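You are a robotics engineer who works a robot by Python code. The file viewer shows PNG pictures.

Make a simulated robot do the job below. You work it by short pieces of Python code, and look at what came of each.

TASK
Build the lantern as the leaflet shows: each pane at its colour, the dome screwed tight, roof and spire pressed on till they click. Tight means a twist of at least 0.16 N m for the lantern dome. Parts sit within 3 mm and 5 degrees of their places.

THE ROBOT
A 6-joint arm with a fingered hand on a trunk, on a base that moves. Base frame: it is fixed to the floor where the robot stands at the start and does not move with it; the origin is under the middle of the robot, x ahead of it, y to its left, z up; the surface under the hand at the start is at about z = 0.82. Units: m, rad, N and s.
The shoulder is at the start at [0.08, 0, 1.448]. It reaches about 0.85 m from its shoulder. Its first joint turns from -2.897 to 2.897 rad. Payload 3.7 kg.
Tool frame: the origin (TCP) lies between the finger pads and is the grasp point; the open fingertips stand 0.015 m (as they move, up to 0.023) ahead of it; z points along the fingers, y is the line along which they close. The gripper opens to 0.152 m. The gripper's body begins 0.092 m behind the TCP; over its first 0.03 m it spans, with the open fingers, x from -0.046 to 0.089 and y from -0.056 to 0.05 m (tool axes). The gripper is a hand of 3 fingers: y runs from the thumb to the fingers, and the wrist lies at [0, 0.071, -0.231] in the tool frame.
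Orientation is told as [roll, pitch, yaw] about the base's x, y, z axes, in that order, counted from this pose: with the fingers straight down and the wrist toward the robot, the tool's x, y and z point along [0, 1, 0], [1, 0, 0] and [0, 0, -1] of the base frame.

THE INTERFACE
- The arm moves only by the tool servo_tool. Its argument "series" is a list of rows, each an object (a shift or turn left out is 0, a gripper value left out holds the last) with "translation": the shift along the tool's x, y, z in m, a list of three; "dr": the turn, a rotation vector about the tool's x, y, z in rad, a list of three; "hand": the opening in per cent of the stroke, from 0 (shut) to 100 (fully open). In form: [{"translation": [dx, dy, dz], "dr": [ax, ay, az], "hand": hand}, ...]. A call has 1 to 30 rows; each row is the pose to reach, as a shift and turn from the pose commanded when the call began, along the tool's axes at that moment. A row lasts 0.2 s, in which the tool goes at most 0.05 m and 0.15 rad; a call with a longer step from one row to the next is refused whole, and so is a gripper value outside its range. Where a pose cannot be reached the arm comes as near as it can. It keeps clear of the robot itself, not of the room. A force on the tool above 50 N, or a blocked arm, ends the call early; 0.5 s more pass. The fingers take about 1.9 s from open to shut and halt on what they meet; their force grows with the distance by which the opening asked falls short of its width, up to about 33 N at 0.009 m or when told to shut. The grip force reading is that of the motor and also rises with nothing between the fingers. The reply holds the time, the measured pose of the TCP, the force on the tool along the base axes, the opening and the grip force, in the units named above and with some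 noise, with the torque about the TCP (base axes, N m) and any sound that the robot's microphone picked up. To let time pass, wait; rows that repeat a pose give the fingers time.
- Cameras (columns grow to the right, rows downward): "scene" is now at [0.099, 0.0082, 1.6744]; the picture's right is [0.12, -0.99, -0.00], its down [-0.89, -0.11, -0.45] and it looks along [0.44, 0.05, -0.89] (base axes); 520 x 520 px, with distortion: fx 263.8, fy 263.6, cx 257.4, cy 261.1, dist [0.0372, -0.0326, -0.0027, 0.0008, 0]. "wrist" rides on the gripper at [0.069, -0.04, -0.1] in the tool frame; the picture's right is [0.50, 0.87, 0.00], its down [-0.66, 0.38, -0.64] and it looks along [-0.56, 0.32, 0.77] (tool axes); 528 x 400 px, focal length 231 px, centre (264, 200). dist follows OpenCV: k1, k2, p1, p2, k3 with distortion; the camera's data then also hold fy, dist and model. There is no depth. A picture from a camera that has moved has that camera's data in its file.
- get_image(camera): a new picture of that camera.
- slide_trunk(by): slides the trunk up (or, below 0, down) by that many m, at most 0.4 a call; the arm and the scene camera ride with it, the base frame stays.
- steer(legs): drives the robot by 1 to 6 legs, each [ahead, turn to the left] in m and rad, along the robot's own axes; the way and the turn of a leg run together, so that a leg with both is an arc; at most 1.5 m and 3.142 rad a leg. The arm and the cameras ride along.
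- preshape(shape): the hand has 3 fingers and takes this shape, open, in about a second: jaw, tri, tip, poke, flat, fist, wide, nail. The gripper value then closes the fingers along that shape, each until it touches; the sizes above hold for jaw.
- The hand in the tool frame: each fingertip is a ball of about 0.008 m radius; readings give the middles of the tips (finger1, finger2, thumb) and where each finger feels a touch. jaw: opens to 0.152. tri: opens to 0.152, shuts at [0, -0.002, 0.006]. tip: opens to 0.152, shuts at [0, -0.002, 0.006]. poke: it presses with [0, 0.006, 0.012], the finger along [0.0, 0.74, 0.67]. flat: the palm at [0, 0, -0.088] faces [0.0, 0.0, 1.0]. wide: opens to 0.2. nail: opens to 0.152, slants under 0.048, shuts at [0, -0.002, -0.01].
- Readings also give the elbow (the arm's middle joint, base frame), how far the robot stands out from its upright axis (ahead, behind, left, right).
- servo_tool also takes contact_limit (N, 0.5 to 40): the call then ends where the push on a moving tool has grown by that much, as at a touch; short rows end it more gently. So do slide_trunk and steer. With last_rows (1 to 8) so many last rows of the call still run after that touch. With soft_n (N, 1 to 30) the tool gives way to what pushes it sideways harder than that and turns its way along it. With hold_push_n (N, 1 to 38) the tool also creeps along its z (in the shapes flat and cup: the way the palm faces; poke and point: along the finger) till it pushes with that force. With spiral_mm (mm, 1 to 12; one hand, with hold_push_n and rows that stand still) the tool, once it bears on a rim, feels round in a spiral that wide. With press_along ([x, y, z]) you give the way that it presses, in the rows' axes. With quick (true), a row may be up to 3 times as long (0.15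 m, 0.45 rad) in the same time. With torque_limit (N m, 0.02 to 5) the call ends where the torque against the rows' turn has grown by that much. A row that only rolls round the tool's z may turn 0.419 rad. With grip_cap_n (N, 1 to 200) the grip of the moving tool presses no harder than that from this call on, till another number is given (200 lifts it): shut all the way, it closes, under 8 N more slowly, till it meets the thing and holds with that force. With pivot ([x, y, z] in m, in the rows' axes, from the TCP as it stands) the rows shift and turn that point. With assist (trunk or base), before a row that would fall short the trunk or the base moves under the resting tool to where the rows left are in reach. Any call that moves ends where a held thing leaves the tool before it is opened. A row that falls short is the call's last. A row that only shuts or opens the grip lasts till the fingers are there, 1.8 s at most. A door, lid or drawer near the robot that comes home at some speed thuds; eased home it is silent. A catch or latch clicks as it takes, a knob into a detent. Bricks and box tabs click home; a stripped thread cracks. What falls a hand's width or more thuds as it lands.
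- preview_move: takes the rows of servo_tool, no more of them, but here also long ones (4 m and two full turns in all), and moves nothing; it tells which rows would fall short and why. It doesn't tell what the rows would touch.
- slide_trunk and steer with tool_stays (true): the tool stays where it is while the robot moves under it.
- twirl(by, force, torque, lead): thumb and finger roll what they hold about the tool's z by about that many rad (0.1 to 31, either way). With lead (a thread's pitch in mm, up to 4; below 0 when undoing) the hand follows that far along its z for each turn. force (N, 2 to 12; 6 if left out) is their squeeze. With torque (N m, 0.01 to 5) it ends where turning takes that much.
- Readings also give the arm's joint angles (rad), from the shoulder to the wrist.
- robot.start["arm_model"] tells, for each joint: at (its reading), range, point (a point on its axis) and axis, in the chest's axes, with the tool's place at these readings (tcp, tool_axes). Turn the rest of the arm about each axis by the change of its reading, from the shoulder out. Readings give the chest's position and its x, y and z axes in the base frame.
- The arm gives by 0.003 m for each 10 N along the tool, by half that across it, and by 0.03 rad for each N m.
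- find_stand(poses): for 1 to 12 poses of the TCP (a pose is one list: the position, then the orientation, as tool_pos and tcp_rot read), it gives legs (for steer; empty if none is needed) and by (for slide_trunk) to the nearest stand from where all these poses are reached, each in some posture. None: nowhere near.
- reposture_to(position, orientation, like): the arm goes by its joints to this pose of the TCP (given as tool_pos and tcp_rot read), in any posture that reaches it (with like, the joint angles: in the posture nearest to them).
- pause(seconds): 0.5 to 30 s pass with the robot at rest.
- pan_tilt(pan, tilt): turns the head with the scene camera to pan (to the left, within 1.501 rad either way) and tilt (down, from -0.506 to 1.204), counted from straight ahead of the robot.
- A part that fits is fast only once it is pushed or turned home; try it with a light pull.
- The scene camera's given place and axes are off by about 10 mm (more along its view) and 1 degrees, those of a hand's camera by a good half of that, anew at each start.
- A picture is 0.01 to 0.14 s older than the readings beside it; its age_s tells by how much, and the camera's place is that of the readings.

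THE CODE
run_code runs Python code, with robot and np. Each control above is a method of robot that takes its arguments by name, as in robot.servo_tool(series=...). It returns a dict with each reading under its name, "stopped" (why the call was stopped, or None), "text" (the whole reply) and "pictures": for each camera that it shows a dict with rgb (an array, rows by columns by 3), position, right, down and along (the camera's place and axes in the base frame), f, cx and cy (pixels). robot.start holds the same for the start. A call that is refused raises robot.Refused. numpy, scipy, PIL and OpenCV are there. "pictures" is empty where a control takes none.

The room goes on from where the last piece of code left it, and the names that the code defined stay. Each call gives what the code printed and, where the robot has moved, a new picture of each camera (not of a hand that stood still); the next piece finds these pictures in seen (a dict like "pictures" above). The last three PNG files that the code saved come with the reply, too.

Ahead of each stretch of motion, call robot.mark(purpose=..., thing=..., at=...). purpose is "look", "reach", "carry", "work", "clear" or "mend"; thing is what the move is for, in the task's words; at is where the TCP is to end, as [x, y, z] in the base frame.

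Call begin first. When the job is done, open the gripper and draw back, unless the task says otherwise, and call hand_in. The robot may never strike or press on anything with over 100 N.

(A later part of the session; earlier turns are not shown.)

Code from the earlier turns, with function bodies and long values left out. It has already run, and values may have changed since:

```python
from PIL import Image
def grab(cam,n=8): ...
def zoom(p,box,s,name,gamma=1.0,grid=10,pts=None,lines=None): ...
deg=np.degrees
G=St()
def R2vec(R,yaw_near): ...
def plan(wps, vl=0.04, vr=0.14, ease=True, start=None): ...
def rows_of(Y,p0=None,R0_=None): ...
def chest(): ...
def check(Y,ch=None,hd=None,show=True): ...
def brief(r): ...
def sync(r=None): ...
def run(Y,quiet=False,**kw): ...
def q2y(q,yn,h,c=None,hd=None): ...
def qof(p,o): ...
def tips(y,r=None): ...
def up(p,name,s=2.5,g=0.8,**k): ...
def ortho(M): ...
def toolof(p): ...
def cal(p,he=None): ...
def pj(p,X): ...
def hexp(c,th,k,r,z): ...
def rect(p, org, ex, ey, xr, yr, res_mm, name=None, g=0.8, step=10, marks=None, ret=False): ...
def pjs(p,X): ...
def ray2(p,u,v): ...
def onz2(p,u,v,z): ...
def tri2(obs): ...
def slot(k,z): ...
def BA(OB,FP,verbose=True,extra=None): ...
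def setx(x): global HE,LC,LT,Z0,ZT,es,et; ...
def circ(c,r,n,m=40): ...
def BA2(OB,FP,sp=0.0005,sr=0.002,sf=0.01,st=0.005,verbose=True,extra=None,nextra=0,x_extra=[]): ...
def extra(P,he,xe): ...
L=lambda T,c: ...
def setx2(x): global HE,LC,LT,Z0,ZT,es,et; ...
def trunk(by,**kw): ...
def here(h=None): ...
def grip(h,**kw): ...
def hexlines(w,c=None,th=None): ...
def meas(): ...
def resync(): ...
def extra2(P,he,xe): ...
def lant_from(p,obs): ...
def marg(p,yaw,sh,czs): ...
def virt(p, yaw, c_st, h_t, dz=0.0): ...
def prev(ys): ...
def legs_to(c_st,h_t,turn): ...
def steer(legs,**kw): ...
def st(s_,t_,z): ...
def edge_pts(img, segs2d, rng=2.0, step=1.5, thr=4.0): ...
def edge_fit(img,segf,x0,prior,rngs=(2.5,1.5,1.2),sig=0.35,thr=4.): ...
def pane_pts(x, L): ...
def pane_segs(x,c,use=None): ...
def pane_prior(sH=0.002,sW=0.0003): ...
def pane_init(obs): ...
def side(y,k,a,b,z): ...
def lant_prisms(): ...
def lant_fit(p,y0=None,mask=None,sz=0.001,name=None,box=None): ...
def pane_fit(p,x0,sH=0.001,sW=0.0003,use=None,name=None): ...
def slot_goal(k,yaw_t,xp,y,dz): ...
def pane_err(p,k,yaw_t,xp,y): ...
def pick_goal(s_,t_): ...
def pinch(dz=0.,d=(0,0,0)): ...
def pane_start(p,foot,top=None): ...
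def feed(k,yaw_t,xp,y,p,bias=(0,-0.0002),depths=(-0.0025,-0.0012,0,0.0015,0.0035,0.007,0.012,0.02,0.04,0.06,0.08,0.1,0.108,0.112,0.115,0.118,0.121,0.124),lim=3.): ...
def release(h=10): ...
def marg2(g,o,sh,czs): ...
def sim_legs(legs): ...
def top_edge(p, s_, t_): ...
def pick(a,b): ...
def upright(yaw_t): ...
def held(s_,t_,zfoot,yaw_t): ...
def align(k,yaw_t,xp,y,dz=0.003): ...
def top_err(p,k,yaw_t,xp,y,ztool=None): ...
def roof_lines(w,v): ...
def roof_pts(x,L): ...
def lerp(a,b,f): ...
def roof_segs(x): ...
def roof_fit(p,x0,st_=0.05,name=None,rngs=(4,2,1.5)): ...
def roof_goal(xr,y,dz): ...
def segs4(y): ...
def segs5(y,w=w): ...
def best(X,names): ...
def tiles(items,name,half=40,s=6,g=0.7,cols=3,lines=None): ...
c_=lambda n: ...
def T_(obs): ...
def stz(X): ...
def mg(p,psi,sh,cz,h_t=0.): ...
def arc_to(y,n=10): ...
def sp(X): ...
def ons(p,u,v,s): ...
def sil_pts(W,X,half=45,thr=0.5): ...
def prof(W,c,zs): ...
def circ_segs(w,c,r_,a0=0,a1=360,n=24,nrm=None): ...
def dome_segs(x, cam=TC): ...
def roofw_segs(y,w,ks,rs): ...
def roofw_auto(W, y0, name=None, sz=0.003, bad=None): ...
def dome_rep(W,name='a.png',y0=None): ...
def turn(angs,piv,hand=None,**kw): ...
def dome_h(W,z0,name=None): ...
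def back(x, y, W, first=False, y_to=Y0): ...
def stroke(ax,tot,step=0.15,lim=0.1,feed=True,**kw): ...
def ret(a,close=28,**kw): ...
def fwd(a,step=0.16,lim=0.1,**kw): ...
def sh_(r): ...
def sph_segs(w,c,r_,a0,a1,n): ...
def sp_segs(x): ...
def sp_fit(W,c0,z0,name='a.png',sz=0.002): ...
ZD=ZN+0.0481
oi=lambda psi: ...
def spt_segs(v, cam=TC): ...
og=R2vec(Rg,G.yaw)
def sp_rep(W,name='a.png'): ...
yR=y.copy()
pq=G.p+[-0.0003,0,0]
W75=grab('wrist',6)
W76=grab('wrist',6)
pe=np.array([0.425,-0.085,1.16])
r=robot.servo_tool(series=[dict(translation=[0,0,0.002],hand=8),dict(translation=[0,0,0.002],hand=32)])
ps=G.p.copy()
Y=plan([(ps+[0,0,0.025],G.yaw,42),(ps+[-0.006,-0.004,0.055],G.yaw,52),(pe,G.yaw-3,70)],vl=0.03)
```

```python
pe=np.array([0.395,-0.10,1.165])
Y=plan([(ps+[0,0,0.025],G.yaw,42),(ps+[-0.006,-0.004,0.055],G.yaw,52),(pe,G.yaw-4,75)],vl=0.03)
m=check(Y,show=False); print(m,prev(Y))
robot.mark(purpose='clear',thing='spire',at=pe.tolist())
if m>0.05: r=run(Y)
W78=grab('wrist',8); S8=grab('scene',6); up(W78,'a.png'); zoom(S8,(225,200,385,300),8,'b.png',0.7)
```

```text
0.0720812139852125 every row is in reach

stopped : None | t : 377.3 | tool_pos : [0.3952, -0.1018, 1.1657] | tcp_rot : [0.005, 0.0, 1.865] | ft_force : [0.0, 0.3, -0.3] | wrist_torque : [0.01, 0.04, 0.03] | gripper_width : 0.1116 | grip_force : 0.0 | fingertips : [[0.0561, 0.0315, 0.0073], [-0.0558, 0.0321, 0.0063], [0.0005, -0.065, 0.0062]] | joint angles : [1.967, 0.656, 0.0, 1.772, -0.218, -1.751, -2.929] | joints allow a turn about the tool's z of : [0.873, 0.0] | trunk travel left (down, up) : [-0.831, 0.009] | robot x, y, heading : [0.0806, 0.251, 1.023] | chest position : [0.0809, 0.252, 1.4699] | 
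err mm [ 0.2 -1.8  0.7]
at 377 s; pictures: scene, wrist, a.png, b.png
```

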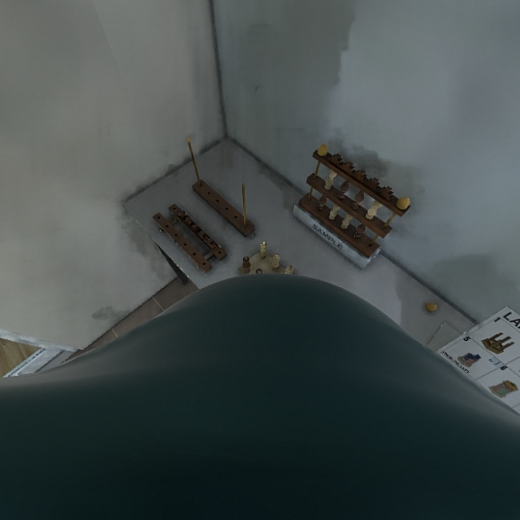

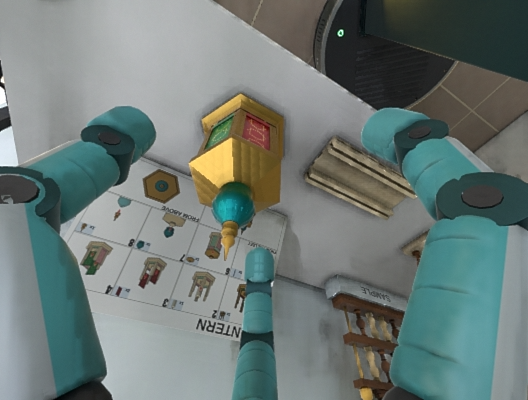

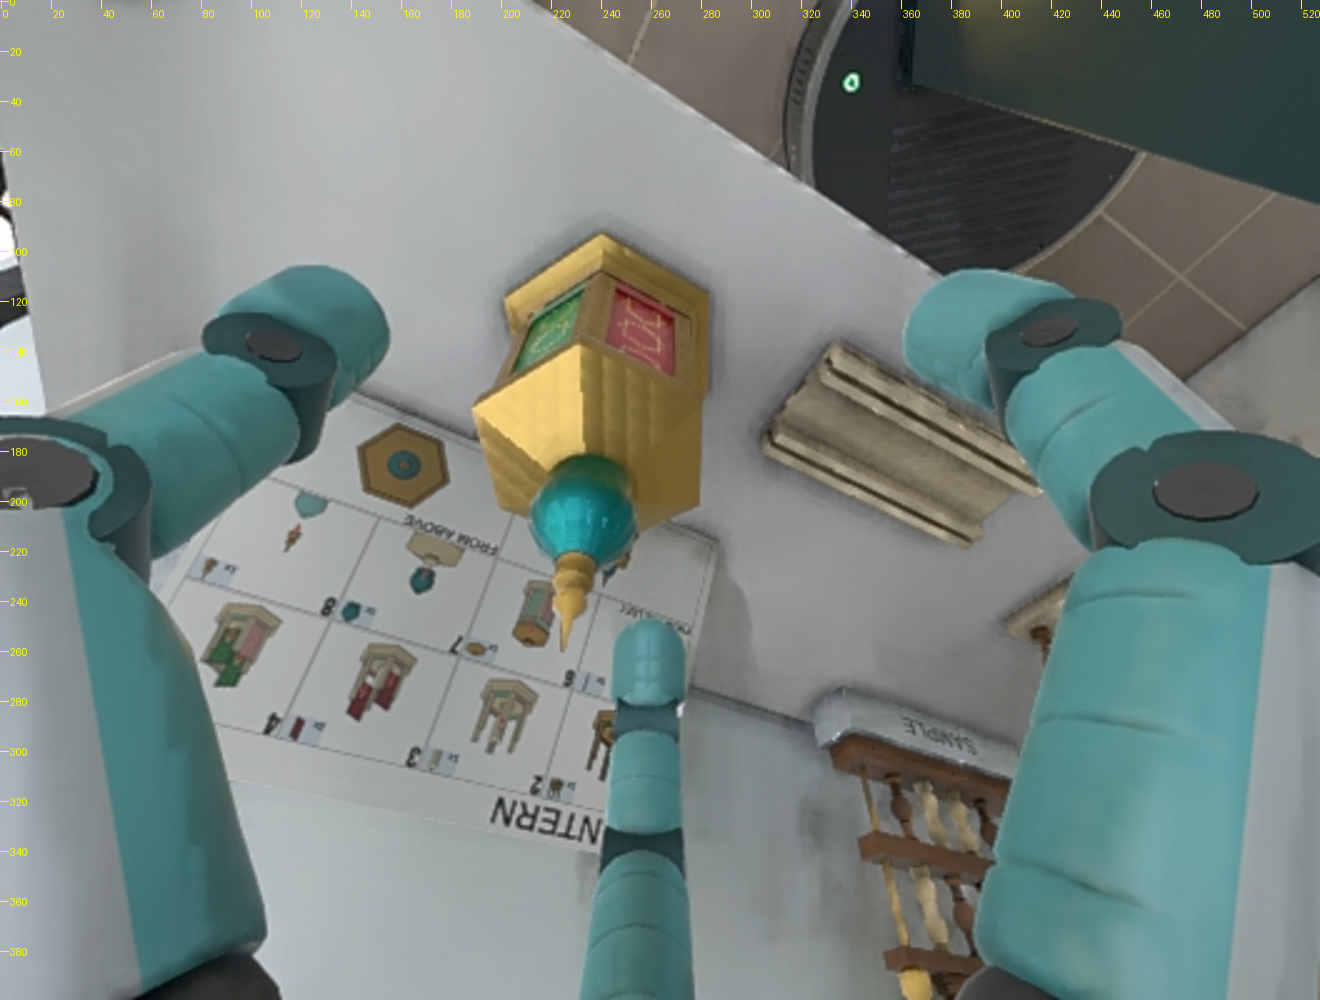

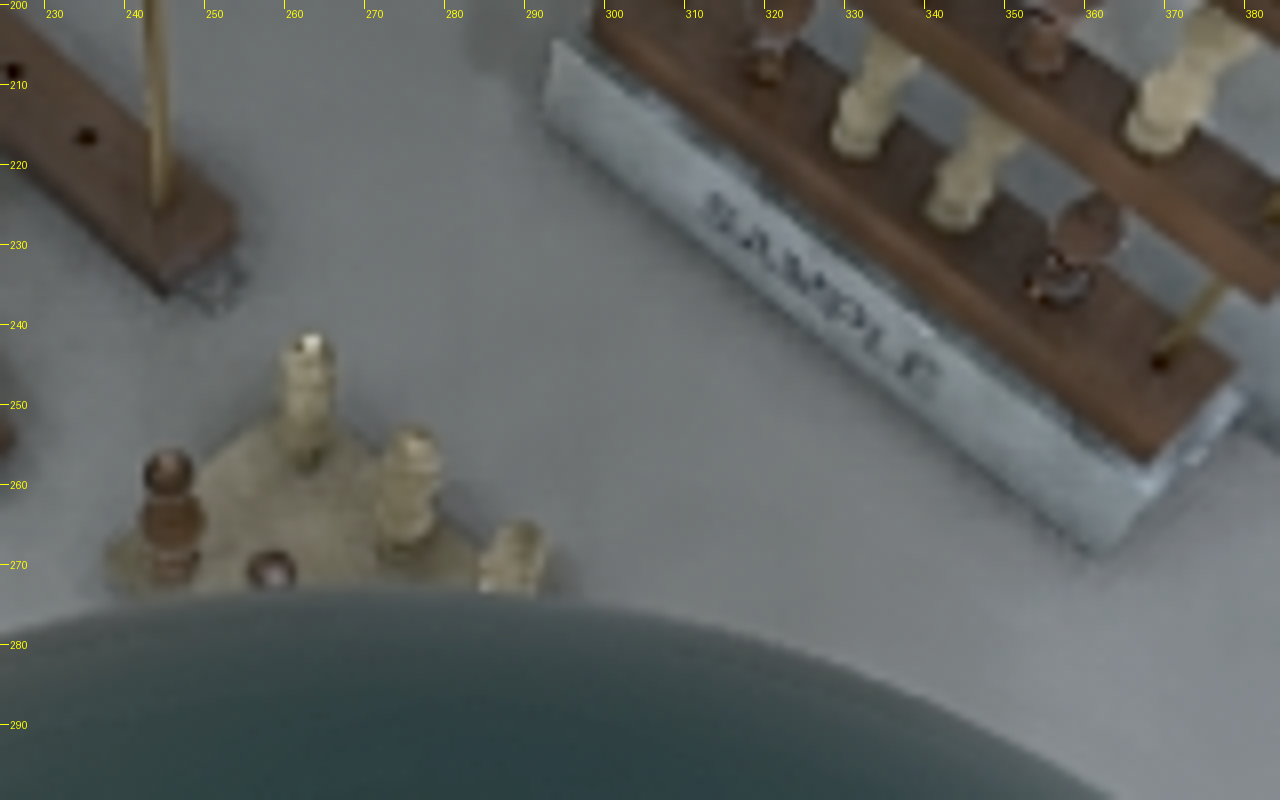

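```python
y,e,sd,n=roofw_auto(W78,yR); w=cal(W78); print(y.round(4),deg(y[2]),e)
L=[pj(w,circ(np.r_[y[:2],ZD+y[3]+h],r_,[0,0,1])) for h,r_ in ((0,0.0109),(0.0116,0.0101))]+[pj(w,np.array([np.r_[y[:2],ZD+y[3]+0.035],np.r_[y[:2],ZD+y[3]+0.05]]))]
zoom(W78,(175,85,300,270),6.5,'a.png',0.8,lines=L)
Image.open('a.png').rotate(180).save('a.png')
zoom(W78,(175,85,300,270),6.5,'b.png',0.8,grid=0); Image.open('b.png').rotate(180).save('b.png')
```

```text
[ 0.5131 -0.029   0.3317  0.0006] 19.003785285437594 0.24322635952702829
at 377 s; pictures: a.png, b.png
```

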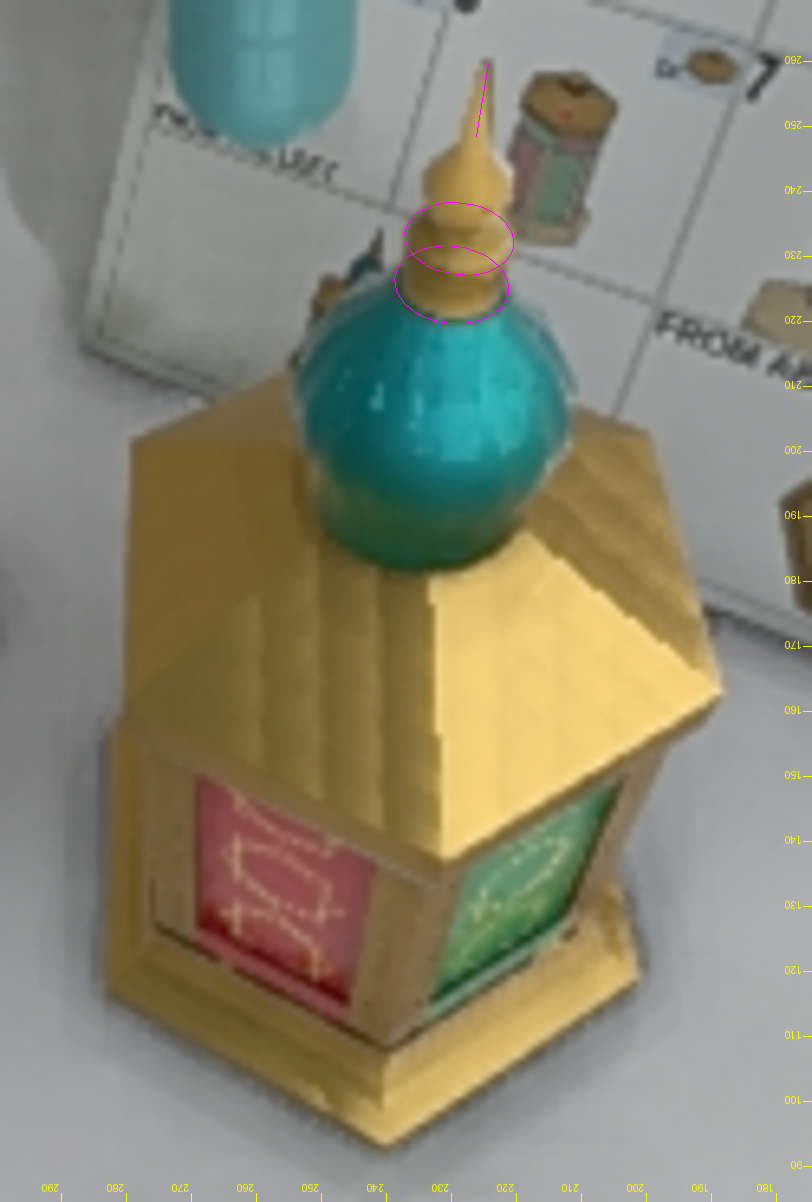

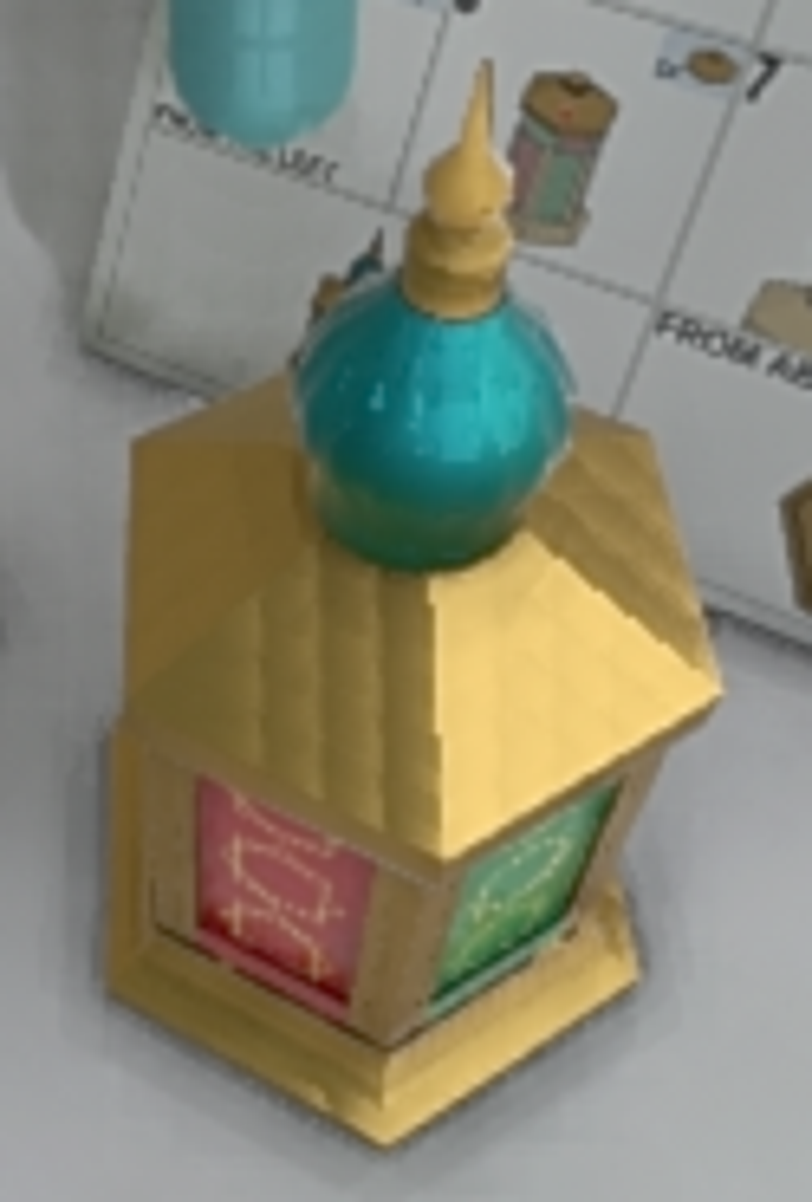

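Request:
hand_in()

```text
Handed in.
```

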